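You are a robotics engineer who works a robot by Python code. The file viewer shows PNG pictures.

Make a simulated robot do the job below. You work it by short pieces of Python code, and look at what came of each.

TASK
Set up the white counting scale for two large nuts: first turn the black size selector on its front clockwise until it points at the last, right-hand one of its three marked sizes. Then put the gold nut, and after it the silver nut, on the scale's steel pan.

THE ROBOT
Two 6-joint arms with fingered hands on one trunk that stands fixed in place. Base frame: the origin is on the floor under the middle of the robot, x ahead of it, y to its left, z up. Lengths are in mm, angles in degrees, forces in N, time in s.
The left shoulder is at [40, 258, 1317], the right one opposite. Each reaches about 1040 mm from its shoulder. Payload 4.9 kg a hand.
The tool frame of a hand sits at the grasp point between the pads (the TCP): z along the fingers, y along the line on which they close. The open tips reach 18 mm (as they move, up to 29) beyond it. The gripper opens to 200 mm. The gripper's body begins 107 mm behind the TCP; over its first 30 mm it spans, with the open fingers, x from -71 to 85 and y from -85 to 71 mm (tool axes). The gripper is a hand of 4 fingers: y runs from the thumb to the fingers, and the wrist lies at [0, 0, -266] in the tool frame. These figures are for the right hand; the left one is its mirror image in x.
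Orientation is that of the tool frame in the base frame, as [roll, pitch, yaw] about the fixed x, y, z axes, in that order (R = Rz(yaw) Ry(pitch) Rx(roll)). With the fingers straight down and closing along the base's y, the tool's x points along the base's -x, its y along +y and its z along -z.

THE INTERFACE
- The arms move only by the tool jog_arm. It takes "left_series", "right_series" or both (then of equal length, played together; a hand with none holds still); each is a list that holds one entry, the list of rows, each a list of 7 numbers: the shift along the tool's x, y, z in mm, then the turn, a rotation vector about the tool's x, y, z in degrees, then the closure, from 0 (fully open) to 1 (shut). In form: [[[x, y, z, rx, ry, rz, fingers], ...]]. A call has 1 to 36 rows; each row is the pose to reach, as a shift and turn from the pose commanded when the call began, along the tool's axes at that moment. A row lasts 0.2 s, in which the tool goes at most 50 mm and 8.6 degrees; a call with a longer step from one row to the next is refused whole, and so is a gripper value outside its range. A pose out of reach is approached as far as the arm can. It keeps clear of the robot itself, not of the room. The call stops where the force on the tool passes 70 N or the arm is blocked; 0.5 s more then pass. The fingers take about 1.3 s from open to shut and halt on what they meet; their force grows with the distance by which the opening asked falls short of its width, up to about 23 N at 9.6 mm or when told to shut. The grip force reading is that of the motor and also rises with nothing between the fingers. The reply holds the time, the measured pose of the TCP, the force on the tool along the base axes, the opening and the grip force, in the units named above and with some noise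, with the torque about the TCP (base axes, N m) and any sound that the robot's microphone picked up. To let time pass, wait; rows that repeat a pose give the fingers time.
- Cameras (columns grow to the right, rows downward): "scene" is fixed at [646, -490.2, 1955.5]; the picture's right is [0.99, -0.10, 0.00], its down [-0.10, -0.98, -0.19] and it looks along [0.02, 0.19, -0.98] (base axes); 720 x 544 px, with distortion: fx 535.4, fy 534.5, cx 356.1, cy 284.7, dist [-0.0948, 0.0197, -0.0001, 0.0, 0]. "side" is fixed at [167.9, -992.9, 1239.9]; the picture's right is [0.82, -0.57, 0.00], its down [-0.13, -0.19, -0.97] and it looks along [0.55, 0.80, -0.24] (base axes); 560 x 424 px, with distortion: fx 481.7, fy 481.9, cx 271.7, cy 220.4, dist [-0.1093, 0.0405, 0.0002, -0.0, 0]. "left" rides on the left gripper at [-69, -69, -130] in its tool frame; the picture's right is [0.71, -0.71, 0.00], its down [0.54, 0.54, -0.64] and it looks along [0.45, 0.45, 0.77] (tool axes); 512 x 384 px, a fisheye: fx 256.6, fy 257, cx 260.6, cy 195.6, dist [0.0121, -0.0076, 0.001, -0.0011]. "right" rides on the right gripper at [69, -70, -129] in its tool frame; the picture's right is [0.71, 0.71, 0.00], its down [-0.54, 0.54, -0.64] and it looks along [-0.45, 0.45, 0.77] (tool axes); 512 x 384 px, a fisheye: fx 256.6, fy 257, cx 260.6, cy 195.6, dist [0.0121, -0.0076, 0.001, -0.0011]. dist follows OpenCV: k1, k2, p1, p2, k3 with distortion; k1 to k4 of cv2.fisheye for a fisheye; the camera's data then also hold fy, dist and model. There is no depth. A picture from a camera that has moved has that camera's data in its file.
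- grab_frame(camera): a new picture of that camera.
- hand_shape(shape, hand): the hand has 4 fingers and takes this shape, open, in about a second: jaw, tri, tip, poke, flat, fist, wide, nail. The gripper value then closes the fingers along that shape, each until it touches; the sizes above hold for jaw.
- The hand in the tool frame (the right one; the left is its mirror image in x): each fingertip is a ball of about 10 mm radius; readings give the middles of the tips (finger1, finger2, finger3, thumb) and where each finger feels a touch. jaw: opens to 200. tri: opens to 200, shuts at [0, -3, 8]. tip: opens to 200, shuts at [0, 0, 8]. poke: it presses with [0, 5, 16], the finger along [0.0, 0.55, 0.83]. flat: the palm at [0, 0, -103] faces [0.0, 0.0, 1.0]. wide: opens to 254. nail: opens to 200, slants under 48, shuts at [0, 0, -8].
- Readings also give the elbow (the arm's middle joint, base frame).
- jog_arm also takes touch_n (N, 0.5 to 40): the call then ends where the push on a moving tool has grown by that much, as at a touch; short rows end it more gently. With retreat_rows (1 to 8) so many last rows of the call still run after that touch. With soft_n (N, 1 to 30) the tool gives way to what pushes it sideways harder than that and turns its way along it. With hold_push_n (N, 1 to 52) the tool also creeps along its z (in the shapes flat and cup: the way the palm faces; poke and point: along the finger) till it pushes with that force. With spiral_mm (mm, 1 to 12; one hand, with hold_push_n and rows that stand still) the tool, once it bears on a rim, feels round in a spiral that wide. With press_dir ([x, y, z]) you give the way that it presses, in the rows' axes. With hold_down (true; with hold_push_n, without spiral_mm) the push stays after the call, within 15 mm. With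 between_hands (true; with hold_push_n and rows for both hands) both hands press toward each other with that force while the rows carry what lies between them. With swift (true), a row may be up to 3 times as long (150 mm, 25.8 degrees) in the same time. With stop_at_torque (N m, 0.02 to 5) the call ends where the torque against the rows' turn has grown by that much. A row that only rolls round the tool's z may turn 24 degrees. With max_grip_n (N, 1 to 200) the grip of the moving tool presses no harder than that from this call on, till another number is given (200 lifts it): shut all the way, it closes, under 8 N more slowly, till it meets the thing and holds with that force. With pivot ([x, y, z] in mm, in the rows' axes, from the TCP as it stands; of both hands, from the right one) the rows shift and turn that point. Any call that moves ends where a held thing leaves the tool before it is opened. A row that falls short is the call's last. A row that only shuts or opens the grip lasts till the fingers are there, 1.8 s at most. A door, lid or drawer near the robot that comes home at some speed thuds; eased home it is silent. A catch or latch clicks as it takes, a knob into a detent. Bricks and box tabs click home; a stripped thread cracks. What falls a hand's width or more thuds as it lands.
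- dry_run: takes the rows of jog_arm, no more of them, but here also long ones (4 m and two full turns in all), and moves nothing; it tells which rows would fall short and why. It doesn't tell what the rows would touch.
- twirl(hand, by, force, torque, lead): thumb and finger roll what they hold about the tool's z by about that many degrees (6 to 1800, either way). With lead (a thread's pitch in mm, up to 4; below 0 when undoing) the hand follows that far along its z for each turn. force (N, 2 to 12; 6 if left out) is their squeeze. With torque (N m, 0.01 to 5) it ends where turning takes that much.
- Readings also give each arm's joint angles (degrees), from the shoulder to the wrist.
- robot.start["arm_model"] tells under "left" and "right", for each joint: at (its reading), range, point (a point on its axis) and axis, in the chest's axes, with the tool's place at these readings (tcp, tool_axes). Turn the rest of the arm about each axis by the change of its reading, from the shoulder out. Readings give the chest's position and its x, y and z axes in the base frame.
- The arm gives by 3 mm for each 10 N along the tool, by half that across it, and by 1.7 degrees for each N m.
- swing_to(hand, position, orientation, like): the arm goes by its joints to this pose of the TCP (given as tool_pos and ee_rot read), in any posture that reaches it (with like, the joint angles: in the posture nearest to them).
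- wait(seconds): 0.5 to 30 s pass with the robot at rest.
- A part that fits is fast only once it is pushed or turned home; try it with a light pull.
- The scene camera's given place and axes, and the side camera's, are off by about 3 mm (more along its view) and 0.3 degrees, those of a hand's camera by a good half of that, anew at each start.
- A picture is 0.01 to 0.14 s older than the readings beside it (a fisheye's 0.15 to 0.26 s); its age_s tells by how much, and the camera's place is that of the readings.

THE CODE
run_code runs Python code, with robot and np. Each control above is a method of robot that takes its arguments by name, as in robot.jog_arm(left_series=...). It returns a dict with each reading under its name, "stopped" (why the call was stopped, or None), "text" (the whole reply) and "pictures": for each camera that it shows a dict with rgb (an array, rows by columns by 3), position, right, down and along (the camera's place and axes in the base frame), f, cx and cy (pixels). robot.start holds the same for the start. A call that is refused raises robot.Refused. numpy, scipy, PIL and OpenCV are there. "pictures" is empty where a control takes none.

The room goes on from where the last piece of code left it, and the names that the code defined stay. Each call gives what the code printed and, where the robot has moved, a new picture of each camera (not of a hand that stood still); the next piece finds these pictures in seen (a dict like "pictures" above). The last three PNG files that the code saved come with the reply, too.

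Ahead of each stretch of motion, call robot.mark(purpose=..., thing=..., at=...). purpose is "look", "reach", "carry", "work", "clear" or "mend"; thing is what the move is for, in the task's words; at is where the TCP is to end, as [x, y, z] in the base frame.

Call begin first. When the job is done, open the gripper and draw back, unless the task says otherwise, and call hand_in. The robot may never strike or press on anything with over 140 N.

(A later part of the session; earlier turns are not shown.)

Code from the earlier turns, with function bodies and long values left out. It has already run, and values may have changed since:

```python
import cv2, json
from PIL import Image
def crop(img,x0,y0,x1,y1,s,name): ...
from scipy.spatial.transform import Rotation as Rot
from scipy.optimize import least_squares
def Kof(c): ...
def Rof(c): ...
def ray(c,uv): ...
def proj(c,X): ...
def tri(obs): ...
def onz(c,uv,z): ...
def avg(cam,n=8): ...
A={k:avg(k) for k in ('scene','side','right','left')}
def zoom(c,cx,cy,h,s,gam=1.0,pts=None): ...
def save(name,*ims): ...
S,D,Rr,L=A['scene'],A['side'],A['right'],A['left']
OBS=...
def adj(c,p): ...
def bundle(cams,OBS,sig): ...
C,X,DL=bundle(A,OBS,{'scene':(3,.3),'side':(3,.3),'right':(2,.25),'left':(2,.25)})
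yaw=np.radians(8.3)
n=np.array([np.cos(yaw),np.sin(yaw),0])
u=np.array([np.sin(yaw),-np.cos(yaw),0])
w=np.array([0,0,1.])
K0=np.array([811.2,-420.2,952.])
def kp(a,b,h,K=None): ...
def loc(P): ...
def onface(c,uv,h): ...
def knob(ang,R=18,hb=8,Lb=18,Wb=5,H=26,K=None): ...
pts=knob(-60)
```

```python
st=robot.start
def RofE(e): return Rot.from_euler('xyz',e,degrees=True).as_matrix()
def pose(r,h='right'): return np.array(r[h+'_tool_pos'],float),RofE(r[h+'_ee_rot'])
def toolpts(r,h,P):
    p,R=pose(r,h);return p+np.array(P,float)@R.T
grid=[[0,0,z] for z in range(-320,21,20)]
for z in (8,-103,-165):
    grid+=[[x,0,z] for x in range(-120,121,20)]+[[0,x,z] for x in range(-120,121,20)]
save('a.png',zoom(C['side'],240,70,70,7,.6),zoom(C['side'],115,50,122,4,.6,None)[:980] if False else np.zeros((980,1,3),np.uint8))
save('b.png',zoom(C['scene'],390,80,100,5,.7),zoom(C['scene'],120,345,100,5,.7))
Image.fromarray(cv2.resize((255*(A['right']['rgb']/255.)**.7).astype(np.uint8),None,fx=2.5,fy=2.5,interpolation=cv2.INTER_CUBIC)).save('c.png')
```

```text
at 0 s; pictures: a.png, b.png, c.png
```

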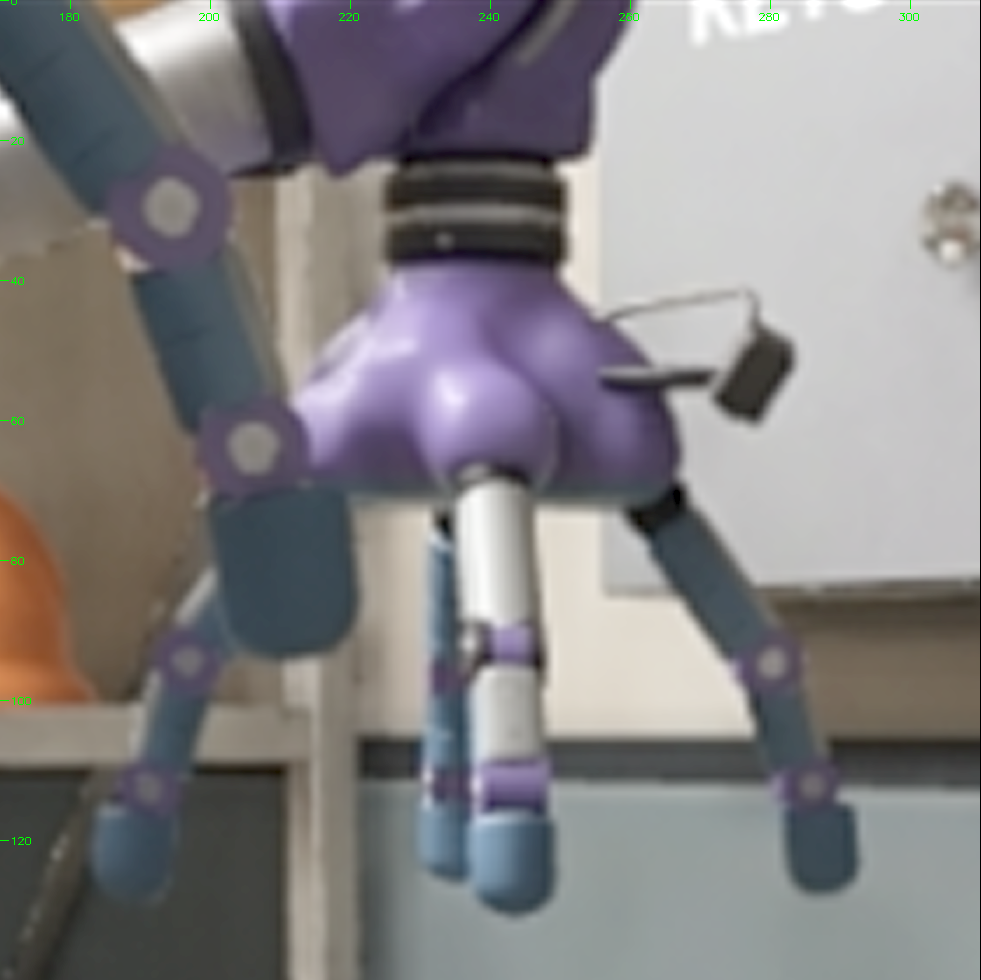

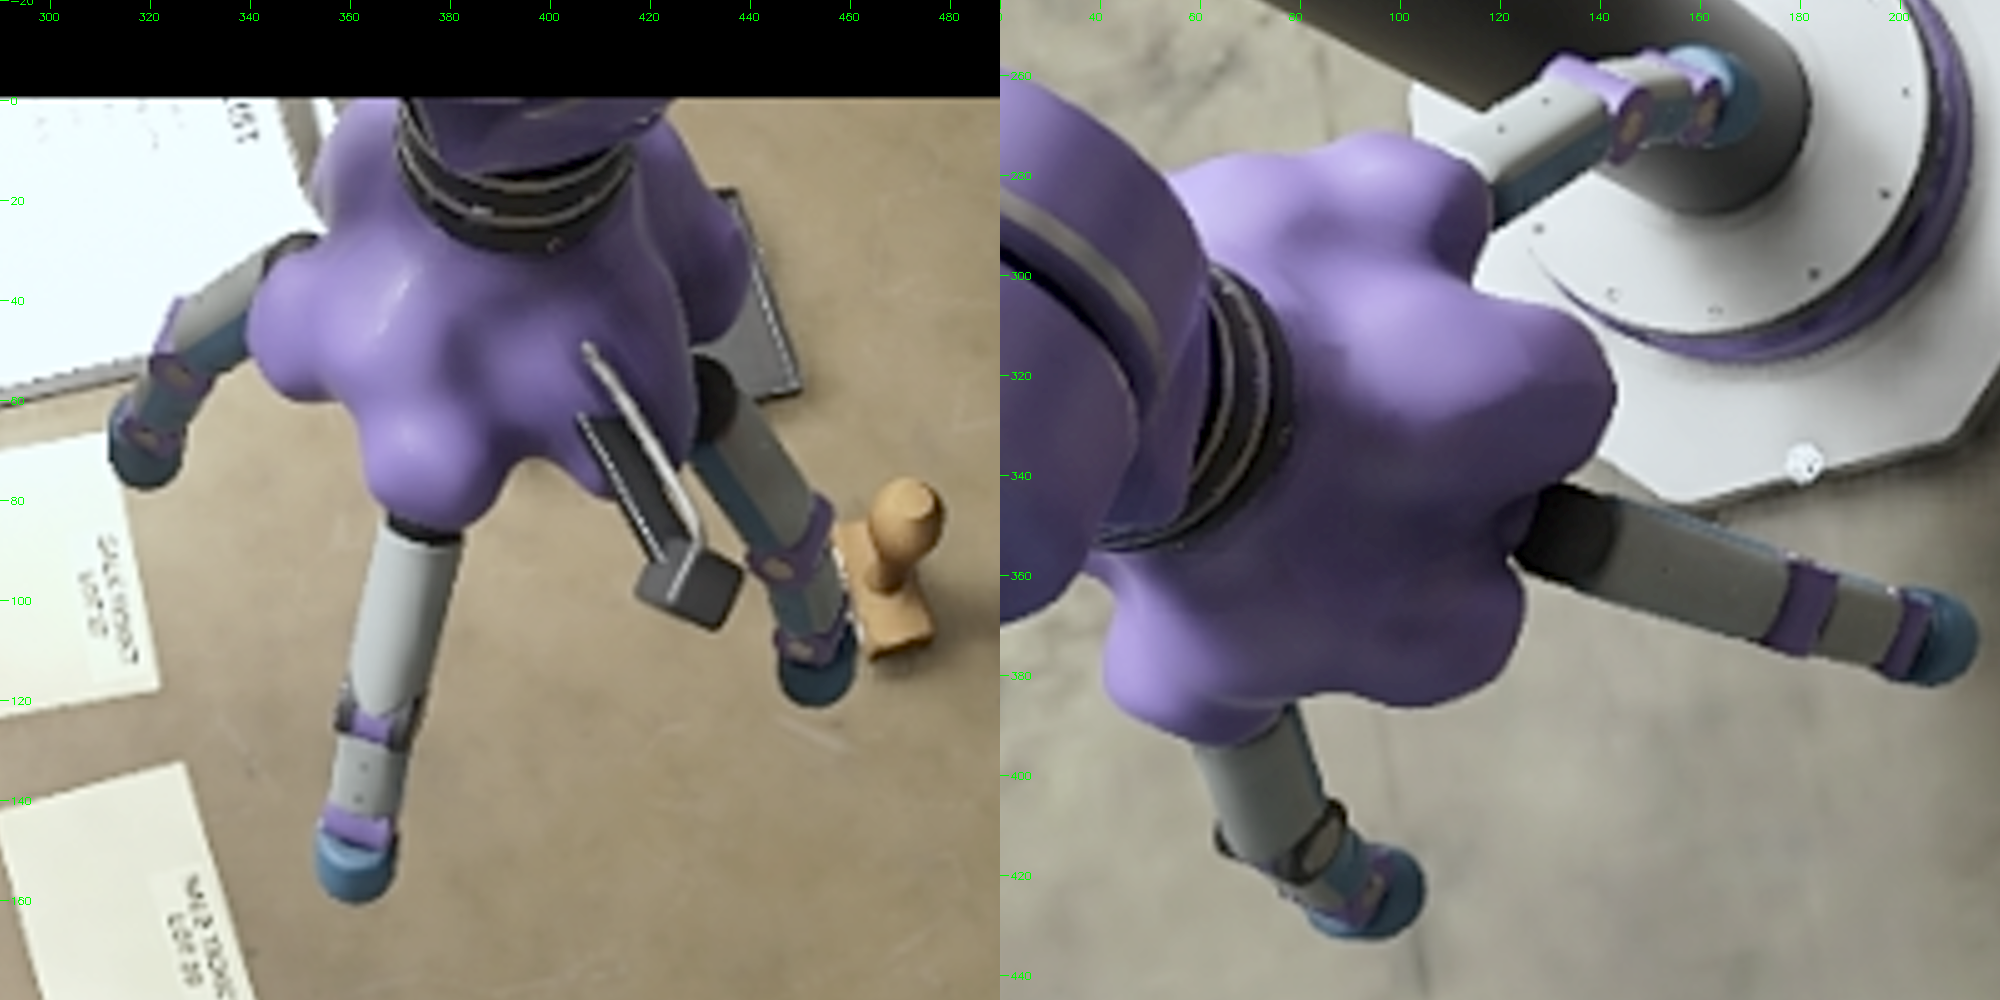

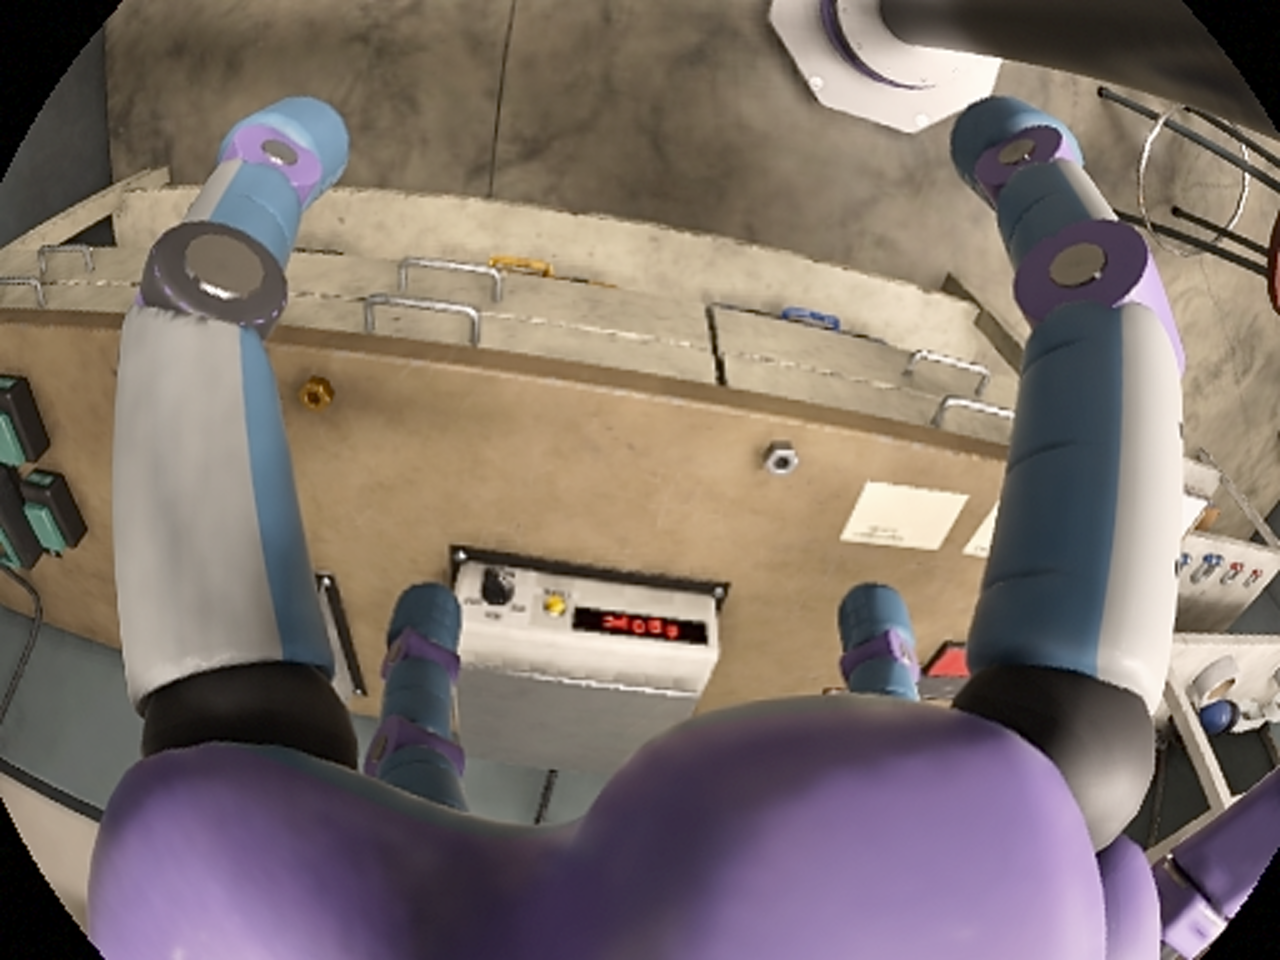

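```python
def ontool(c,uv,r,h,ax,val):
    p,R=pose(r,h);o=R.T@(c['position']-p);d=R.T@ray(c,uv);t=(val-o[ax])/d[ax];return o+t*d
for nm,uv,v in [('tip',(287.4,122.4),0),('j3',(286.2,112.2),-10),('j2',(280.4,94.8),-10),('base',(263.6,72.5),0),('tipb',(189,123.5),0),('j3b',(191,112.6),-10),('j2b',(197,94.4),-10),('palm',(267,66),0),('palmtop',(250,38),0),('wrist',(255,20),0)]:
    print(nm,ontool(C['side'],uv,st,'left',1,v))
for nm,uv in [('j3',(1016/2.5,151/2.5)),('j2',(1079/2.5,264/2.5))]:
    print(nm,ontool(A['right'],uv,st,'right',1,-10))
for nm,uv in [('j3',(279/2.5,151/2.5)),('j2',(224/2.5,264/2.5))]:
    print(nm,ontool(A['right'],uv,st,'right',0,10))
# bench edge
for uv in [(262,130),(300,300),(350,515),(540,10),(680,390)]:
    Pp=onz(C['scene'],uv,900);print(Pp,loc(Pp))
AM=st['arm_model'];CH=np.array([0,0,1317.])
def fk(q,h='right',allp=False):
    m=AM[h];R=np.eye(3);t=np.zeros(3);pts=[]
    for i in range(7):
        a=np.array(m['axis'][i]);p=np.array(m['point'][i])
        pts.append(R@p+t+CH)
        if np.linalg.norm(a)<.5: continue
        Ri=Rot.from_rotvec(a/np.linalg.norm(a)*np.radians(q[i]-m['at'][i])).as_matrix()
        t=R@(p-Ri@p)+t;R=R@Ri
    P=R@np.array(m['tcp'])+t+CH;RR=R@np.array(m['tool_axes']).T
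    return (P,RR,np.array(pts)) if allp else (P,RR)
IDX=[0,1,3,4,5,6]
def ik(P,R,q0,h='right'):
    rg=np.array(AM[h]['range'])[IDX]
    def f(x):
        q=np.zeros(7);q[IDX]=x;p,r=fk(q,h)
        return np.r_[p-P,200*Rot.from_matrix(r@R.T).as_rotvec()]
    s=least_squares(f,np.clip(np.array(q0,float)[IDX],rg[:,0]+.01,rg[:,1]-.01),bounds=(rg[:,0],rg[:,1]))
    q=np.zeros(7);q[IDX]=s.x;return q,np.linalg.norm(s.fun)
print(fk(st['right_joint angles']),pose(st))
```

```text
tip [-114.3    0.     5.1]
j3 [-109.5  -10.   -18.3]
j2 [-95.9 -10.  -57.2]
base [ -59.1    0.  -106.7]
tipb [111.    0.    5.6]
j3b [105.6 -10.  -18.7]
j2b [ 91.2 -10.  -58.3]
palm [ -66.8    0.  -121.1]
palmtop [ -28.8    0.  -181.5]
wrist [ -40.2    0.  -220.3]
j3 [108.2 -10.  -15. ]
j2 [ 95.  -10.  -54.3]
j3 [  10.  -108.7  -14.9]
j2 [ 10.  -94.6 -53. ]
[495.2  74.4 900. ] [-535.   -52.   241.3]
[ 547.9 -304.2  900. ] [-152.8  -52.   243.8]
[ 606.6 -723.5  900. ] [270.6 -52.  246.3]
[1152.5  319.3  900. ] [-682.4  -52.  -444.5]
[1285.7 -564.3  900. ] [ 211.1  -52.  -448.7]
(array([ 351.2, -400.1, 1268.5]), array([[-0.9,  0.4, -0. ],
       [ 0.4,  0.9,  0. ],
       [ 0. , -0. , -1. ]])) (array([ 350.8, -401. , 1267.8]), array([[-0.9,  0.4,  0. ],
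       [ 0.4,  0.9, -0. ],
       [-0. , -0. , -1. ]]))
at 0 s; pictures: none, as the robot has not moved
```

```python
from scipy.spatial.transform import Slerp
def Rz(a): return Rot.from_euler('z',a,degrees=True).as_matrix()
def toolR(head,elev):
    # tool z along heading, pointing down by elev; +y up/forward
    e=np.radians(elev)
    z=np.array([np.cos(e),0,-np.sin(e)]);y=np.array([np.sin(e),0,np.cos(e)]);x=np.cross(y,z)
    return Rz(head)@np.c_[x,y,z]
def rows_from(p0,R0,poses):
    return [[*map(float,R0.T@(p-p0)),*map(float,np.degrees(Rot.from_matrix(R0.T@R).as_rotvec())),float(g)] for p,R,g in poses]
def ease(N,a=.25):
    t=np.linspace(0,1,2001);v=np.minimum(1,np.minimum(t,1-t)/a);v=np.sin(v*np.pi/2)**2*.85+.15
    s=np.r_[0,np.cumsum(v[1:])];s/=s[-1];return np.interp(np.arange(1,N+1)/N,t,s)
def bez(cp,s):
    cp=[np.array(c,float) for c in cp]
    while len(cp)>1: cp=[a*(1-s)+b*s for a,b in zip(cp[:-1],cp[1:])]
    return cp[0]
def path(cp,R0,R1,g0,g1,N,rspan=(0,1),gspan=(0,1)):
    ss=np.linspace(0,1,400);pp=np.array([bez(cp,s) for s in ss]);al=np.r_[0,np.cumsum(np.linalg.norm(np.diff(pp,axis=0),axis=1))];al/=al[-1]
    sl=Slerp([0,1],Rot.from_matrix([R0,R1]));out=[]
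    cl=lambda s,sp:float(np.clip((s-sp[0])/(sp[1]-sp[0]),0,1))
    for s in ease(N):
        out.append((bez(cp,np.interp(s,al,ss)),sl(cl(s,rspan)).as_matrix(),g0+(g1-g0)*cl(s,gspan)))
    return out
def steps(p0,R0,poses):
    P=[p0]+[x[0] for x in poses];RR=[R0]+[x[1] for x in poses]
    return max(np.linalg.norm(b-a) for a,b in zip(P,P[1:])),max(np.degrees(Rot.from_matrix(a.T@b).magnitude()) for a,b in zip(RR,RR[1:]))
def showik(poses,q,every=1):
    for i,(p,R,g) in enumerate(poses):
        q,e=ik(p,R,q);pts=fk(q,allp=True)[2]
        if i%every==0 or i==len(poses)-1: print(i,p,'q',q[IDX],'err',round(e,1),'elbow',pts[3],'wrist',pts[5])
    return q
TIPC=np.array([0,-.5,7.7])
RK=toolR(-2,42)
def tip_at(ang,rho,h,K=None): return kp(rho*np.sin(np.radians(ang)),rho*np.cos(np.radians(ang)),h,K)
p0,R0=pose(st)
pre=tip_at(-122,22,65)-RK@TIPC
ps=path([p0,p0+[120,0,-90],pre-130*RK[:,2]*[1,1,.6],pre],R0,RK,0,0,16)
print(steps(p0,R0,ps));qk=showik(ps,st['right_joint angles'])
print(robot.dry_run(right_series=[rows_from(p0,R0,ps)])['text'])
# nut flats
def hexang(c,corners,z):
    Pp=np.array([onz(c,uv,z) for uv in corners]);m=Pp.mean(0);d=Pp-m
    a=np.arctan2(d[:,1],d[:,0]);return m,np.linalg.norm(d,axis=1),np.degrees(np.angle(np.exp(6j*a).sum())/6)
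print(hexang(C['side'],[(405.8,361.8),(417.5,367.3),(430,366.5),(432.6,360.6),(421.8,355),(409.5,355.7)],915.5))
print(hexang(C['scene'],[(363.7,462.4),(372.2,466),(373.6,476.3),(365.8,481.6),(357.6,477.6),(356,468.2)],915.5))
print(hexang(C['scene'],[(303.2,235.6),(311.4,236.3),(315.2,243.6),(310,250.8),(301.8,250.2),(298.2,242.7)],916))
print(hexang(C['left'],[(390,20.2),(397.4,27),(396.3,36.6),(387.5,40.1),(379.8,33.3),(381,23.5)],916))
```

```text
(np.float64(40.072109385876665), np.float64(6.3509317025531375))
0 [ 357.  -401.  1263.1] q [ 23.  116.6 126.7 -93.2 113.8 111.7] err 0.0 elbow [   4.8 -591.7 1483.7] wrist [ 353.6 -402.6 1528.8]
1 [ 370.2 -401.1 1252.9] q [ 22.  114.3 126.5 -94.7 112.  115.3] err 0.0 elbow [  13.  -598.2 1471.6] wrist [ 360.  -406.5 1518.3]
2 [ 393.1 -401.2 1234.3] q [ 20.2 110.  126.2 -98.  109.1 121.3] err 0.0 elbow [  26.6 -608.7 1448.1] wrist [ 370.7 -412.7 1498.8]
3 [ 422.4 -401.6 1209.6] q [  17.9  104.4  125.8 -103.   105.6  128.6] err 0.0 elbow [  42.6 -619.5 1415.5] wrist [ 383.6 -419.7 1471.8]
4 [ 452.6 -402.2 1183.2] q [  14.9   99.9  125.3 -107.3  100.6  136.1] err 0.0 elbow [  55.2 -625.7 1387.5] wrist [ 396.4 -425.6 1441.9]
5 [ 482.5 -402.8 1156.6] q [   9.6  100.2  124.5 -107.    90.   145.1] err 0.0 elbow [  61.4 -625.4 1387.3] wrist [ 408.7 -430.  1410.4]
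6 [ 512.3 -403.5 1129.8] q [   1.9  105.4  123.4 -102.5   73.9  155.8] err 0.0 elbow [  69.5 -617.8 1417.3] wrist [ 421.1 -432.8 1377.6]
7 [ 542.1 -404.4 1103. ] q [ -6.8 112.6 122.  -98.   56.7 167.6] err 0.0 elbow [  89.5 -602.6 1455.4] wrist [ 433.6 -433.9 1343.8]
8 [ 571.9 -405.3 1076.3] q [-16.  120.5 117.5 -87.2  40.4 172. ] err 11.3 elbow [ 123.8 -579.6 1490. ] wrist [ 456.  -446.6 1313.1]
9 [ 602.  -406.2 1049.8] q [-26.  129.8 111.9 -70.3  25.2 172. ] err 22.1 elbow [ 174.3 -544.8 1517.2] wrist [ 483.8 -454.2 1281.9]
10 [ 632.4 -407.2 1023.7] q [-34.5 135.7 107.6 -55.7  12.4 172. ] err 26.9 elbow [ 218.4 -518.5 1518.6] wrist [ 503.1 -456.5 1245.7]
11 [ 663.3 -408.3  998.3] q [-41.  142.1 110.2  19.6 -13.5 120. ] err 0.0 elbow [ 257.9 -487.3 1517.7] wrist [ 493.1 -421.9 1201.8]
12 [ 693.8 -409.3  975. ] q [-48.  147.  105.7  -4.3 -18.9 155.2] err 3.3 elbow [ 294.6 -461.4 1501.8] wrist [ 509.  -419.9 1167.6]
13 [ 717.9 -410.2  958.3] q [-52.2 147.  102.4 -16.  -23.3 172. ] err 17.4 elbow [ 307.4 -461.4 1482.7] wrist [ 514.3 -432.3 1142.5]
14 [ 732.1 -410.7  949.6] q [-53.3 147.  101.8 -14.1 -25.5 172. ] err 29.5 elbow [ 310.4 -461.4 1477.8] wrist [ 514.1 -434.5 1135.5]
15 [ 738.8 -410.9  945.9] q [-53.7 147.  101.5 -13.5 -26.2 172. ] err 35.9 elbow [ 311.5 -461.4 1475.9] wrist [ 514.7 -435.9 1133.2]
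right hand would fall short: row 9, 10, 11, 12, 13, 14, 15, 16 (row 9: joint 6 at its end (1 is at the shoulder); short by 21.0 mm and 4.0 degrees; another posture of the arm reaches the last pose)
right fingertips at the last pose, as now bent (base frame): [[748.0, -301.0, 941.0], [818.0, -412.0, 1021.0], [741.0, -519.0, 940.0], [671.0, -407.0, 859.0]]
(array([ 641. , -646. ,  915.5]), array([18.6, 16.9, 16.9, 17.7, 17.4, 17.1]), np.float64(29.205747859396947))
(array([ 642.5, -645.1,  915.5]), array([17.7, 17.7, 18.2, 17.6, 16.9, 17.9]), np.float64(-29.19162123698648))
(array([ 571.9, -192.8,  916. ]), array([17.5, 17.2, 17.3, 17.4, 17.4, 17.1]), np.float64(-9.78015711815645))
(array([ 571. , -192.8,  916. ]), array([17.4, 17.6, 17.7, 17.6, 17.8, 17.6]), np.float64(-10.633107775771776))
at 0 s; pictures: scene, side
```

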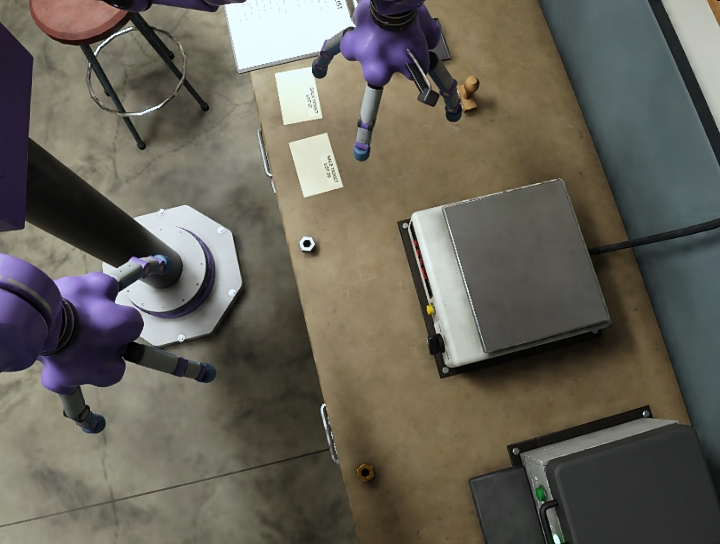

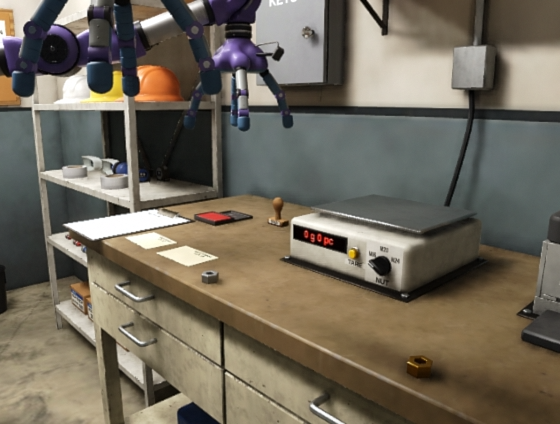

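```python
rng=np.random.default_rng(0)
RG=np.array(AM['right']['range'])
def allik(P,R,N=40):
    sols=[]
    for _ in range(N):
        q,e=ik(P,R,rng.uniform(RG[:,0],RG[:,1]))
        if e<.5 and not any(np.abs(q-s).max()<2 for s in sols): sols.append(q)
    return sorted(sols,key=lambda q:(q[0],q[4]))
def rep(nm,P,R):
    print(nm,P)
    for q in allik(P,R):
        pts=fk(q,allp=True)[2];print('    ',q[IDX],'elbow',pts[3],'wrist',pts[5])
rep('start',p0,R0)
rep('knob',pre,RK)
rep('gold',np.array([642.5,-645,920]),toolR(60,90))
rep('silver',np.array([571.5,-193,920]),toolR(80,90))
rep('pan',np.array([930,-350,1035]),toolR(60,90))
```

```text
start [ 350.8 -401.  1267.8]
     [  23.5  117.7  126.8  163.4 -114.7    6. ] elbow [   0.9 -588.5 1489.1] wrist [ 350.5 -400.8 1533.5]
     [ 23.5 117.7 126.8 -92.5 114.7 110. ] elbow [   1.  -588.6 1489. ] wrist [ 350.5 -400.8 1533.5]
knob [ 738.8 -410.9  945.9]
     [ 15.5  24.5  97.7  42.6 -76.4  27.1] elbow [ 162.5 -412.9  998.7] wrist [ 541.5 -404.1 1123.7]
gold [ 642.5 -645.   920. ]
     [  47.2   36.1   49.3   69.  -126.8  -38.1] elbow [ 283.5 -477.8 1136.1] wrist [ 642.6 -645.  1185.7]
     [ 47.2  36.1  49.3 159.2 126.7  52. ] elbow [ 283.5 -477.8 1136.1] wrist [ 642.6 -645.  1185.7]
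silver [ 571.5 -193.   920. ]
pan [ 930 -350 1035]
at 0 s; pictures: none, as the robot has not moved
```

```python
def pinchR(head,tau,fwd=False):
    t=np.radians(tau)
    z=np.array([np.sin(t),0,-np.cos(t)]);y=np.array([0,-1. if fwd else 1.,0]);x=np.cross(y,z)
    return Rz(head)@np.c_[x,y,z]
def panpt(uu,d,z=1025): 
    Pp=kp(uu,0,-58-d);Pp[2]=z;return Pp
qg=np.array([40,30,0,60,50,-100,0.])
for tau in (20,25,30):
  for fwd in (False,True):
    print('tau',tau,'fwd',fwd)
    for nm,Pp,hd in [('gold',np.array([642.5,-645,912]),-30),('silver',np.array([571.5,-193,912]),-10),('panG',panpt(-65,52),-3),('panS',panpt(-135,52),0)]:
        R=pinchR(hd,tau,fwd);q0=qg.copy();q0[6]=120 if fwd else -60
        q,e=ik(Pp-8*R[:,2],R,q0);pts=fk(q,allp=True)[2]
        print('  ',nm,Pp,q[IDX],round(e,1),'elbow',pts[3])
qs=np.array(st['right_joint angles'])
pre1=tip_at(-122,22,75)-RK@TIPC
q1,e=ik(pre1,RK,[15,24,0,97,42,-76,27]);print(q1,e)
for s in np.linspace(0,1,11):
    p,R,pts=fk(qs+(q1-qs)*s,allp=True)
    d=pre1-p0;d/=np.linalg.norm(d);off=(p-p0)-d*((p-p0)@d)
    print(round(s,1),p,'z',np.round(R[:,2],2).tolist(),'off',np.linalg.norm(off).round(),'elbow',pts[3],'wrist',pts[5])
```

```text
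tau 20 fwd False
   gold [ 642.5 -645.   912. ] [  24.1   44.4   78.2   67.3 -105.   -36.2] 0.0 elbow [ 179.  -518.9 1086.9]
   silver [ 571.5 -193.   912. ] [   9.9  -20.2  114.9   22.6 -129.3  -43.4] 0.0 elbow [ 132.4 -129.3  977.6]
   panG [ 910.7 -340.  1025. ] [ 82.2   5.7   9.7  26.  -84.1 -68.4] 5.1 elbow [ 412.3 -295.  1299.4]
   panS [ 900.6 -270.7 1025. ] [ 75.1   1.   23.9  29.  -94.5 -62.5] 0.0 elbow [ 409.  -264.4 1252.7]
tau 20 fwd True
   gold [ 642.5 -645.   912. ] [  24.1   44.4   78.2   67.4 -105.   143.8] 0.0 elbow [ 178.8 -519.  1086.9]
   silver [ 571.5 -193.   912. ] [   9.9  -20.2  114.9   22.6 -129.3  136.6] 0.0 elbow [ 132.2 -129.3  977.6]
   panG [ 910.7 -340.  1025. ] [ 82.2   5.7   9.7  26.  -84.1 111.6] 5.0 elbow [ 412.3 -295.  1299.3]
   panS [ 900.6 -270.7 1025. ] [ 75.    1.   24.1  29.  -94.6 117.6] 0.0 elbow [ 408.8 -264.4 1252. ]
tau 25 fwd False
   gold [ 642.5 -645.   912. ] [ 19.   46.5  83.1  64.5 -97.7 -35.9] 0.0 elbow [ 154.7 -528.9 1085. ]
   silver [ 571.5 -193.   912. ] [   5.9  -23.   117.9   14.2 -118.7  -51.8] 0.5 elbow [ 107.7 -112.3  978.7]
   panG [ 910.7 -340.  1025. ] [ 70.5   6.   31.2  30.2 -91.7 -65. ] 0.0 elbow [ 400.8 -296.9 1224. ]
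   panS [ 900.6 -270.7 1025. ] [ 65.8   1.   40.3  30.4 -97.4 -61.2] 0.0 elbow [ 393.7 -264.9 1194. ]
tau 25 fwd True
   gold [ 642.5 -645.   912. ] [ 19.   46.6  83.1  64.5 -97.7 144.1] 0.0 elbow [ 154.5 -529.  1085. ]
   silver [ 571.5 -193.   912. ] [   5.8  -23.   117.9   14.2 -118.7  128.2] 0.5 elbow [ 107.5 -112.3  978.7]
   panG [ 910.7 -340.  1025. ] [ 70.4   6.   31.3  30.3 -91.7 115. ] 0.0 elbow [ 400.7 -296.9 1223.6]
   panS [ 900.6 -270.7 1025. ] [ 65.7   1.1  40.4  30.5 -97.4 118.9] 0.0 elbow [ 393.6 -264.9 1193.6]
tau 30 fwd False
   gold [ 642.5 -645.   912. ] [ 14.1  48.6  87.3  60.8 -90.2 -35.1] 0.0 elbow [ 131.8 -538.1 1085.8]
   silver [ 571.5 -193.   912. ] [   2.4  -23.   120.4   12.  -110.8  -56.8] 6.8 elbow [  87.4 -112.3  975.3]
   panG [ 910.7 -340.  1025. ] [ 63.    6.3  43.8  31.2 -91.8 -64.4] 0.0 elbow [ 385.3 -298.9 1177.8]
   panS [ 900.6 -270.7 1025. ] [ 59.7   1.1  50.2  29.9 -95.8 -61.8] 0.0 elbow [ 378.6 -265.3 1157.1]
tau 30 fwd True
   gold [ 642.5 -645.   912. ] [ 14.   48.7  87.3  60.8 -90.2 144.9] 0.0 elbow [ 131.6 -538.2 1085.8]
   silver [ 571.5 -193.   912. ] [   2.4  -23.   120.4   12.  -110.8  123.1] 6.8 elbow [  87.2 -112.3  975.2]
   panG [ 910.7 -340.  1025. ] [ 63.    6.3  43.9  31.2 -91.8 115.6] 0.0 elbow [ 385.2 -299.  1177.5]
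   panS [ 900.6 -270.7 1025. ] [ 59.7   1.1  50.3  30.  -95.8 118.3] 0.0 elbow [ 378.5 -265.4 1156.9]
[ 13.9  25.8   0.   99.5  43.3 -76.4  28.1] 4.3325706953022704e-13
0.0 [ 351.2 -400.1 1268.5] z [-0.0, 0.0, -1.0] off 1.0 elbow [  -0.  -585.1 1495.2] wrist [ 351.7 -400.3 1534.2]
0.1 [ 413.1 -332.7 1270.5] z [0.16, 0.35, -0.92] off 81.0 elbow [  23.6 -609.9 1444.7] wrist [ 370.9 -426.3 1515.6]
0.2 [ 470.9 -273.  1308.9] z [0.3, 0.67, -0.68] off 169.0 elbow [  46.7 -625.4 1390.4] wrist [ 391.3 -450.2 1490.2]
0.3 [ 526.8 -246.3 1372.6] z [0.43, 0.84, -0.32] off 249.0 elbow [  68.8 -631.2 1333.7] wrist [ 412.3 -470.3 1458. ]
0.4 [ 583.9 -266.8 1435.7] z [0.57, 0.82, 0.06] off 310.0 elbow [  89.1 -627.2 1276.3] wrist [ 433.6 -485.3 1419.7]
0.5 [ 642.8 -330.2 1467. ] z [0.71, 0.62, 0.34] off 349.0 elbow [ 107.1 -613.5 1219.6] wrist [ 454.4 -493.8 1375.9]
0.6 [ 699.7 -413.6 1442.7] z [0.85, 0.3, 0.43] off 359.0 elbow [ 122.4 -590.5 1165.2] wrist [ 474.2 -494.6 1327.8]
0.7 [ 745.6 -484.8 1357.1] z [0.95, 0.01, 0.3] off 333.0 elbow [ 134.8 -558.7 1114.6] wrist [ 492.4 -486.7 1276.7]
0.8 [ 770.2 -514.7 1225.4] z [0.99, -0.17, 0.0] off 262.0 elbow [ 143.9 -519.  1069.1] wrist [ 508.4 -469.4 1224.4]
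0.9 [ 765.2 -488.9 1077.5] z [0.92, -0.18, -0.36] off 146.0 elbow [ 149.9 -472.4 1030.1] wrist [ 521.6 -442.3 1172.8]
1.0 [ 728.9 -412.4  945.9] z [0.74, -0.03, -0.67] off 0.0 elbow [ 152.7 -420.2  998.7] wrist [ 531.6 -405.6 1123.7]
at 0 s; pictures: none, as the robot has not moved
```

```python
from scipy.optimize import minimize
def jl(qa,qb,N=14):
    F=[fk(qa+(qb-qa)*s) for s in np.linspace(0,1,N)]
    Pp=np.array([f[0] for f in F]);Ln=np.linalg.norm(np.diff(Pp,axis=0),axis=1).sum()
    rot=sum(np.degrees(Rot.from_matrix(a[1].T@b[1]).magnitude()) for a,b in zip(F,F[1:]))
    d=Pp[-1]-Pp[0];t=np.clip((Pp-Pp[0])@d/(d@d),0,1);off=np.linalg.norm(Pp-Pp[0]-t[:,None]*d,axis=1).max()
    return Ln,rot,off,Pp,F[-1][1]
def full(x): q=np.zeros(7);q[IDX]=x;return q
def cost(x,v=False):
    Ln,rot,off,Pp,R=jl(qs,full(x))
    l2=np.linalg.norm(pre1-Pp[-1]);r2=np.degrees(Rot.from_matrix(R.T@RK).magnitude())
    if v: print(x,'swing',round(Ln),round(rot),'off',round(off),'end',Pp[-1],np.round(R[:,2],2).tolist(),'rest',round(l2),round(r2))
    return Ln+l2+2*(rot+r2)+5*max(0,off-170)+5*max(0,1070-Pp[-1][2])+5*max(0,Pp[-1][0]-680)+5*max(0,Pp[:,1].max()+280)
for b in ([(-60,60),(20,70),(80,140),(-100,100),(-100,-25),(-100,170)],):
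  for x0 in ([0,55,110,30,-45,50],[-20,65,120,-10,-30,100],[0,40,120,60,-70,30]):
    s=minimize(cost,x0,bounds=b,method='Powell',options={'maxfev':1500});cost(s.x,True);print(s.fun)
```

```text
[-30.5  70.  120.  -67.7 -31.9 141.1] swing 454 116 off 126 end [ 605.6 -402.8 1070. ] [0.98, 0.17, 0.05] rest 175 47
953.6837838325778
[-26.5  70.  117.  -66.5 -25.  138.7] swing 457 113 off 124 end [ 627.  -417.4 1070. ] [0.98, 0.18, 0.0] rest 161 44
932.5078361043065
[ -27.    70.   112.6 -100.   -25.   167.3] swing 413 102 off 73 end [ 621.3 -412.  1070.2] [0.95, 0.31, 0.06] rest 164 51
883.3729701604864
at 0 s; pictures: none, as the robot has not moved
```

```python
for x in ([-26,66,117,-60,-30,132],[-22,62,120,-40,-35,115],[-20,60,120,-20,-38,95],[-22,62,122,-5,-40,85]):
    x=np.array(x,float);cost(x,True)
    qe=full(x);pe,Re=fk(qe)
    print(np.round(jl(qs,qe,7)[3]).tolist())
    ps=path([pe,(pe+pre1)/2+[-10,0,-10],pre1],Re,RK,0,0,9)
    showik(ps,qe,2)
```

```text
[-26.  66. 117. -60. -30. 132.] swing 495 122 off 153 end [ 626.6 -441.  1070.8] [1.0, 0.07, 0.04] rest 164 45
[[351.0, -400.0, 1268.0], [437.0, -359.0, 1216.0], [510.0, -312.0, 1181.0], [572.0, -285.0, 1163.0], [620.0, -298.0, 1148.0], [643.0, -354.0, 1120.0], [627.0, -441.0, 1071.0]]
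0 [ 629.8 -440.  1065.3] q [-24.9  64.8 117.1 -55.2 -27.9 125.8] err 0.0 elbow [   2.8 -595.8 1159.3] wrist [ 364.8 -458.3 1062.1]
2 [ 651.7 -432.9 1031.2] q [-16.5  55.3 116.4  -4.1 -24.7  69.1] err 0.0 elbow [  11.  -564.9 1104.1] wrist [ 390.5 -443.6 1079.1]
4 [ 679.7 -424.8  995. ] q [ -5.   42.8 112.7  32.1 -43.6  35.1] err 0.0 elbow [  48.9 -511.4 1041.2] wrist [ 435.  -427.6 1098.5]
6 [ 711.2 -416.6  961.9] q [  7.4  31.  105.2  41.9 -66.2  28.5] err 0.0 elbow [ 113.4 -450.3 1004. ] wrist [ 494.8 -412.7 1116. ]
8 [ 728.9 -412.4  945.9] q [ 13.9  25.8  99.5  43.3 -76.4  28.1] err 0.0 elbow [ 152.7 -420.2  998.7] wrist [ 531.6 -405.6 1123.7]
[-22.  62. 120. -40. -35. 115.] swing 554 139 off 192 end [ 634.7 -449.9 1089.7] [1.0, -0.05, 0.03] rest 176 44
[[351.0, -400.0, 1268.0], [431.0, -341.0, 1221.0], [500.0, -280.0, 1200.0], [563.0, -250.0, 1199.0], [618.0, -272.0, 1196.0], [649.0, -346.0, 1163.0], [635.0, -450.0, 1090.0]]
0 [ 637.5 -448.5 1083.5] q [-21.1  60.9 119.9 -35.6 -33.7 109.5] err 0.0 elbow [   5.3 -584.2 1136.1] wrist [ 372.1 -435.7 1083. ]
2 [ 657.2 -439.3 1045.1] q [-13.8  52.4 118.2   0.4 -33.2  68.8] err 0.0 elbow [  17.7 -553.8 1088.1] wrist [ 396.4 -427.8 1095.1]
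4 [ 682.8 -428.8 1003.7] q [ -3.5  41.2 113.5  29.7 -48.1  39.8] err 0.0 elbow [  55.7 -503.7 1034.6] wrist [ 438.8 -419.  1108.4]
6 [ 712.2 -418.   965. ] q [  7.8  30.6 105.4  41.  -67.3  30. ] err 0.0 elbow [ 116.1 -447.8 1003.1] wrist [ 496.1 -410.2 1119.5]
8 [ 728.9 -412.4  945.9] q [ 13.9  25.8  99.5  43.3 -76.4  28.1] err 0.0 elbow [ 152.7 -420.2  998.7] wrist [ 531.6 -405.6 1123.7]
[-20.  60. 120. -20. -38.  95.] swing 626 152 off 222 end [ 637.6 -465.9 1059.3] [0.99, -0.12, -0.1] rest 155 36
[[351.0, -400.0, 1268.0], [426.0, -328.0, 1225.0], [492.0, -259.0, 1217.0], [558.0, -233.0, 1228.0], [621.0, -270.0, 1224.0], [658.0, -359.0, 1170.0], [638.0, -466.0, 1059.0]]
0 [ 640.3 -463.9 1054.2] q [-18.9  58.6 119.8 -15.9 -37.5  89.9] err 0.0 elbow [   8.  -576.6 1122.4] wrist [ 378.7 -432.3 1088.5]
2 [ 659.4 -450.7 1023. ] q [-11.2  49.3 117.3  11.  -40.6  58.9] err 0.0 elbow [  24.8 -540.9 1071.9] wrist [ 405.9 -424.9 1098.1]
4 [ 684.4 -435.6  990.1] q [ -1.6  39.  112.3  31.2 -53.6  38.5] err 0.0 elbow [  64.5 -492.9 1026.2] wrist [ 447.5 -416.9 1109. ]
6 [ 712.8 -420.3  960.2] q [  8.5  29.9 104.7  40.7 -69.   30.1] err 0.0 elbow [ 120.1 -443.9 1001.8] wrist [ 500.1 -409.4 1119. ]
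8 [ 728.9 -412.4  945.9] q [ 13.9  25.8  99.5  43.3 -76.4  28.1] err 0.0 elbow [ 152.7 -420.2  998.7] wrist [ 531.6 -405.6 1123.7]
[-22.  62. 122.  -5. -40.  85.] swing 661 157 off 234 end [ 621.3 -450.5 1020. ] [0.96, -0.09, -0.26] rest 136 27
[[351.0, -400.0, 1268.0], [418.0, -318.0, 1225.0], [479.0, -243.0, 1220.0], [546.0, -217.0, 1234.0], [612.0, -258.0, 1223.0], [650.0, -350.0, 1152.0], [621.0, -451.0, 1020.0]]
0 [ 624.8 -449.  1016.3] q [-20.4  59.8 121.5  -1.  -39.9  79.4] err 0.0 elbow [   5.1 -580.6 1129.6] wrist [ 370.7 -425.  1090. ]
2 [ 648.9 -439.3  994. ] q [-11.1  48.  117.7  21.1 -45.6  51.9] err 0.0 elbow [  24.1 -535.2 1065.5] wrist [ 404.8 -419.4 1097.1]
4 [ 678.8 -428.4  972.1] q [ -1.1  37.5 111.9  34.9 -57.9  36.6] err 0.0 elbow [  67.2 -485.4 1020.5] wrist [ 450.3 -413.5 1106.8]
6 [ 711.2 -417.8  953.9] q [  8.8  29.3 104.3  41.5 -70.5  29.9] err 0.0 elbow [ 122.  -440.8 1000.4] wrist [ 502.2 -408.1 1117.7]
8 [ 728.9 -412.4  945.9] q [ 13.9  25.8  99.5  43.3 -76.4  28.1] err 0.0 elbow [ 152.7 -420.2  998.7] wrist [ 531.6 -405.6 1123.7]
at 0 s; pictures: none, as the robot has not moved
```

```python
def E(R): return Rot.from_matrix(R).as_euler('xyz',degrees=True)
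x=np.array([-23,62,118,-50,-32,122.]);cost(x,True)
qe=full(x);pe,Re=fk(qe)
robot.mark(purpose='reach',thing='black size selector',at=[float(v) for v in pe])
r=robot.hand_shape(shape='poke',hand='right');print(r['text'])
r=robot.swing_to(hand='right',position=[float(v) for v in pe],orientation=[float(v) for v in E(Re)],like=[float(v) for v in qe]);print(r['text'])
```

```text
[-23.  62. 118. -50. -32. 122.] swing 530 133 off 177 end [ 633.5 -450.3 1082.6] [1.0, -0.01, 0.06] rest 171 45
time_s: 1.6
left_tool_pos: [736.1, -32.7, 1202.0]
left_ee_rot: [-179.9, 0.1, 154.2]
left_ft_force: [0.4, -0.1, 0.2]
left_wrist_torque: [0.0, 0.0, 0.0]
left_gripper_width: 199.7
left_gripper_force: 0.0
left_shape: jaw
left_fingertips: [[-109.6, 0.0, 8.3], [0.5, 109.9, 7.7], [110.6, 0.3, 8.2], [0.5, -109.3, 8.5]]
left_joint angles: [90.4, -22.7, 0.0, 21.1, 58.2, -145.4, 145.0]
left_elbow: [382.7, 113.5, 1350.9]
right_tool_pos: [350.8, -401.1, 1267.9]
right_ee_rot: [-180.0, 0.1, 154.1]
right_ft_force: [-0.1, 0.6, 0.4]
right_wrist_torque: [-0.01, -0.02, -0.02]
right_gripper_width: 0.1
right_gripper_force: 0.1
right_shape: poke
right_fingertips: [[32.7, 0.4, -36.0], [0.5, 30.3, -37.1], [-33.2, -0.4, -36.8], [0.4, 3.8, 7.0]]
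right_joint angles: [23.1, 118.8, 0.0, 126.6, -91.2, 113.6, 110.1]
right_elbow: [0.6, -585.9, 1496.4]
chest position: [-0.1, -0.9, 1316.5]
chest axes: [[1.0, 0.0, 0.0], [0.0, 1.0, 0.0], [0.0, 0.0, 1.0]]
time_s: 6.7
left_tool_pos: [736.1, -32.5, 1202.0]
left_ee_rot: [-179.9, 0.1, 154.2]
left_ft_force: [-0.9, -0.7, 0.4]
left_wrist_torque: [0.0, 0.0, -0.03]
left_gripper_width: 199.8
left_gripper_force: 0.1
left_shape: jaw
left_fingertips: [[-109.6, 0.0, 8.3], [0.5, 109.9, 7.7], [110.6, 0.3, 8.2], [0.5, -109.3, 8.5]]
left_joint angles: [90.4, -22.7, 0.0, 21.2, 58.2, -145.4, 145.0]
left_elbow: [382.7, 113.5, 1350.9]
right_tool_pos: [632.9, -450.9, 1082.8]
right_ee_rot: [86.7, 0.8, 89.6]
right_ft_force: [-0.1, 0.4, -0.4]
right_wrist_torque: [-0.02, -0.02, 0.03]
right_gripper_width: 0.1
right_gripper_force: 0.1
right_shape: poke
right_fingertips: [[33.7, 0.3, -39.1], [0.0, 34.3, -40.0], [-33.8, -0.8, -37.4], [-0.3, -0.5, 8.5]]
right_joint angles: [-23.0, 62.0, 0.0, 117.8, -50.9, -31.7, 122.8]
right_elbow: [0.3, -588.4, 1144.7]
chest position: [-0.1, -0.9, 1316.5]
chest axes: [[1.0, 0.0, 0.0], [0.0, 1.0, 0.0], [0.0, 0.0, 1.0]]
at 7 s; pictures: scene, right, side
```

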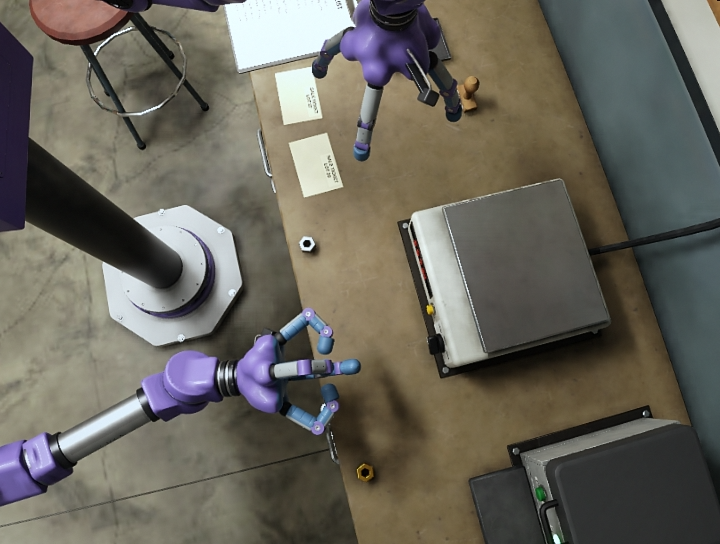

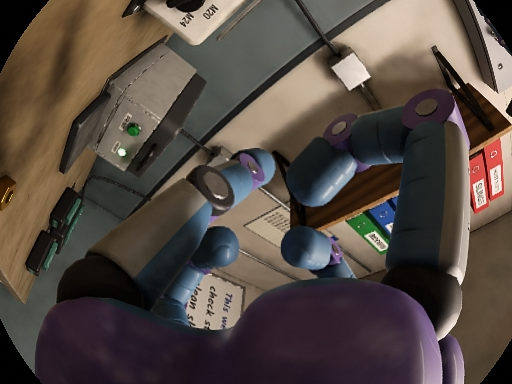

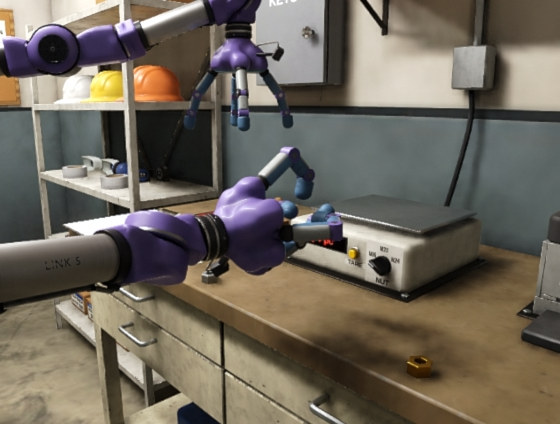

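```python
for nm,uv in [('j2',(310.5,313.5)),('j3',(327,333)),('tip',(325,347))]:
    print(nm,ontool(C['scene'],uv,r,'right',1,10 if nm!='tip' else 0))
TIPC=np.array([0,-.5,8.])
RK=toolR(0,33)
pc,Rc=pe.copy(),Re.copy()   # commanded pose
def go(poses,**kw):
    global pc,Rc,r
    rows=rows_from(pc,Rc,poses)
    r=robot.jog_arm(right_series=[rows],**kw)
    if r['stopped'] is None: pc,Rc=poses[-1][0].copy(),poses[-1][1].copy()
    else: pc,Rc=pose(r)
    print('\n'.join(l for l in r['text'].split('\n') if not l.startswith(('left_','chest'))));print('stopped',r['stopped'],'cmd',pc,E(Rc))
    return r
pre=tip_at(-126,23,50)-RK@TIPC
ps=path([pc,pc+[25,15,-60],pre-45*n+[0,0,8],pre],Rc,RK,1,1,10)
print(steps(pc,Rc,ps));showik(ps,r['right_joint angles'],2)
d=robot.dry_run(right_series=[rows_from(pc,Rc,ps)]);print(d['text'])
```

```text
j2 [ 88.9  10.  -52.4]
j3 [ 54.3  10.  -28.1]
tip [ 33.    0.  -34.4]
(np.float64(24.557176460605373), np.float64(4.597981924385632))
0 [ 635.9 -448.9 1077. ] q [-22.2  60.6 117.8 -47.2 -30.4 117.5] err 0.0 elbow [   1.3 -583.3 1135.1] wrist [ 370.3 -446.8 1067.6]
2 [ 653.9 -439.6 1041. ] q [-16.2  51.6 115.8 -17.6 -24.6  79.3] err 0.0 elbow [   7.  -550.6 1085.4] wrist [ 389.5 -437.8 1067.5]
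4 [ 680.  -428.6 1000.9] q [ -8.1  41.5 111.9  17.5 -31.8  40.8] err 0.0 elbow [  33.1 -505.4 1035.7] wrist [ 423.2 -427.3 1069.3]
6 [ 712.1 -417.9  965.4] q [  1.1  32.4 105.6  32.8 -45.7  25.1] err 0.0 elbow [  78.9 -457.8 1002.5] wrist [ 469.6 -417.3 1074. ]
8 [ 746.6 -409.9  944.7] q [ 10.4  25.8  98.1  38.  -58.   20.1] err 0.0 elbow [ 132.7 -420.2  992.3] wrist [ 520.9 -409.9 1084.9]
9 [ 752.6 -409.   943.3] q [ 12.   24.9  96.8  38.5 -59.8  19.7] err 0.0 elbow [ 142.2 -415.2  992.7] wrist [ 529.8 -409.1 1088. ]
every row is in reach
right fingertips at the last pose, as now bent (base frame): [[720.0, -375.0, 964.0], [738.0, -409.0, 993.0], [721.0, -443.0, 964.0], [759.0, -409.0, 939.0]]
at 7 s; pictures: scene, side
```

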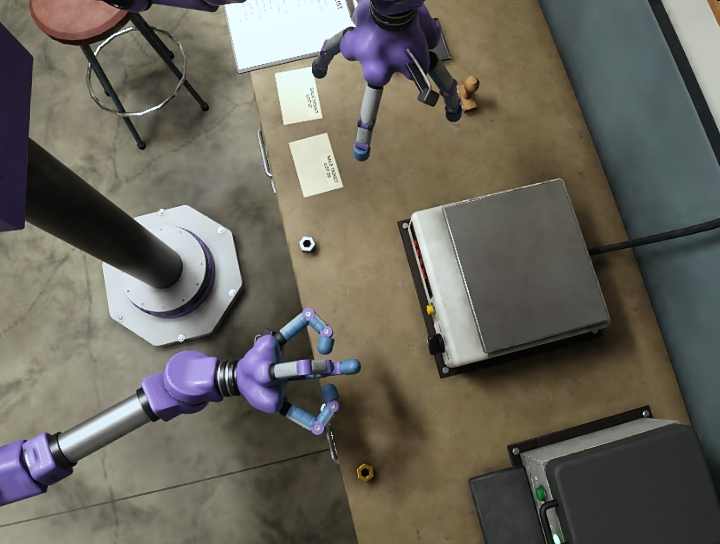

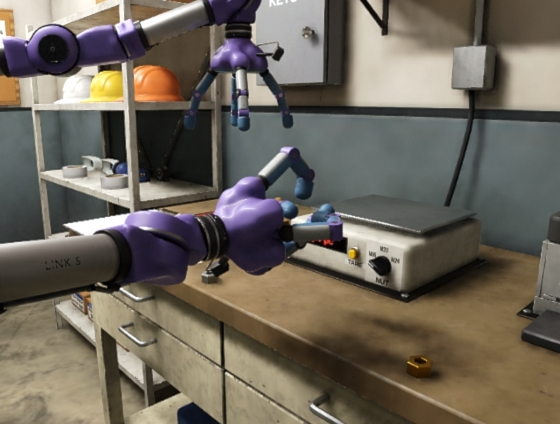

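```python
ps=path([pc,pc+[25,15,-60],pre-45*n+[0,0,8],pre],Rc,RK,0,0,10)
robot.mark(purpose='reach',thing='black size selector',at=[float(v) for v in pre])
go(ps)
B={k:avg(k,5) for k in ('scene','side','right')}
cr=adj(B['right'],np.zeros(6))
uv=proj(cr,kp(0,0,15))[0];print(uv)
save('a.png',zoom(cr,uv[0],uv[1],70,6,.6),zoom(cr,uv[0],uv[1],70,6,.6,knob(-60,16.5,8,16.5,5,25)))
```

```text
time_s: 9.2
right_tool_pos: [752.2, -408.2, 943.2]
right_ee_rot: [122.9, 0.0, 90.4]
right_ft_force: [-0.5, 0.6, -0.8]
right_wrist_torque: [0.04, 0.03, -0.03]
right_gripper_width: 0.1
right_gripper_force: 0.1
right_shape: poke
right_fingertips: [[33.7, 0.3, -39.1], [0.0, 34.3, -40.0], [-33.8, -0.8, -37.4], [-0.3, -0.5, 8.5]]
right_joint angles: [11.8, 25.1, 0.0, 96.8, 39.0, -59.5, 19.3]
right_elbow: [142.1, -415.2, 994.5]
right joints allow a turn about the tool's z of: [150.0, -190.0]
stopped None cmd [ 752.6 -409.   943.3] [123.   0.  90.]
[273.7 188.9]
at 9 s; pictures: scene, right, side, a.png
```

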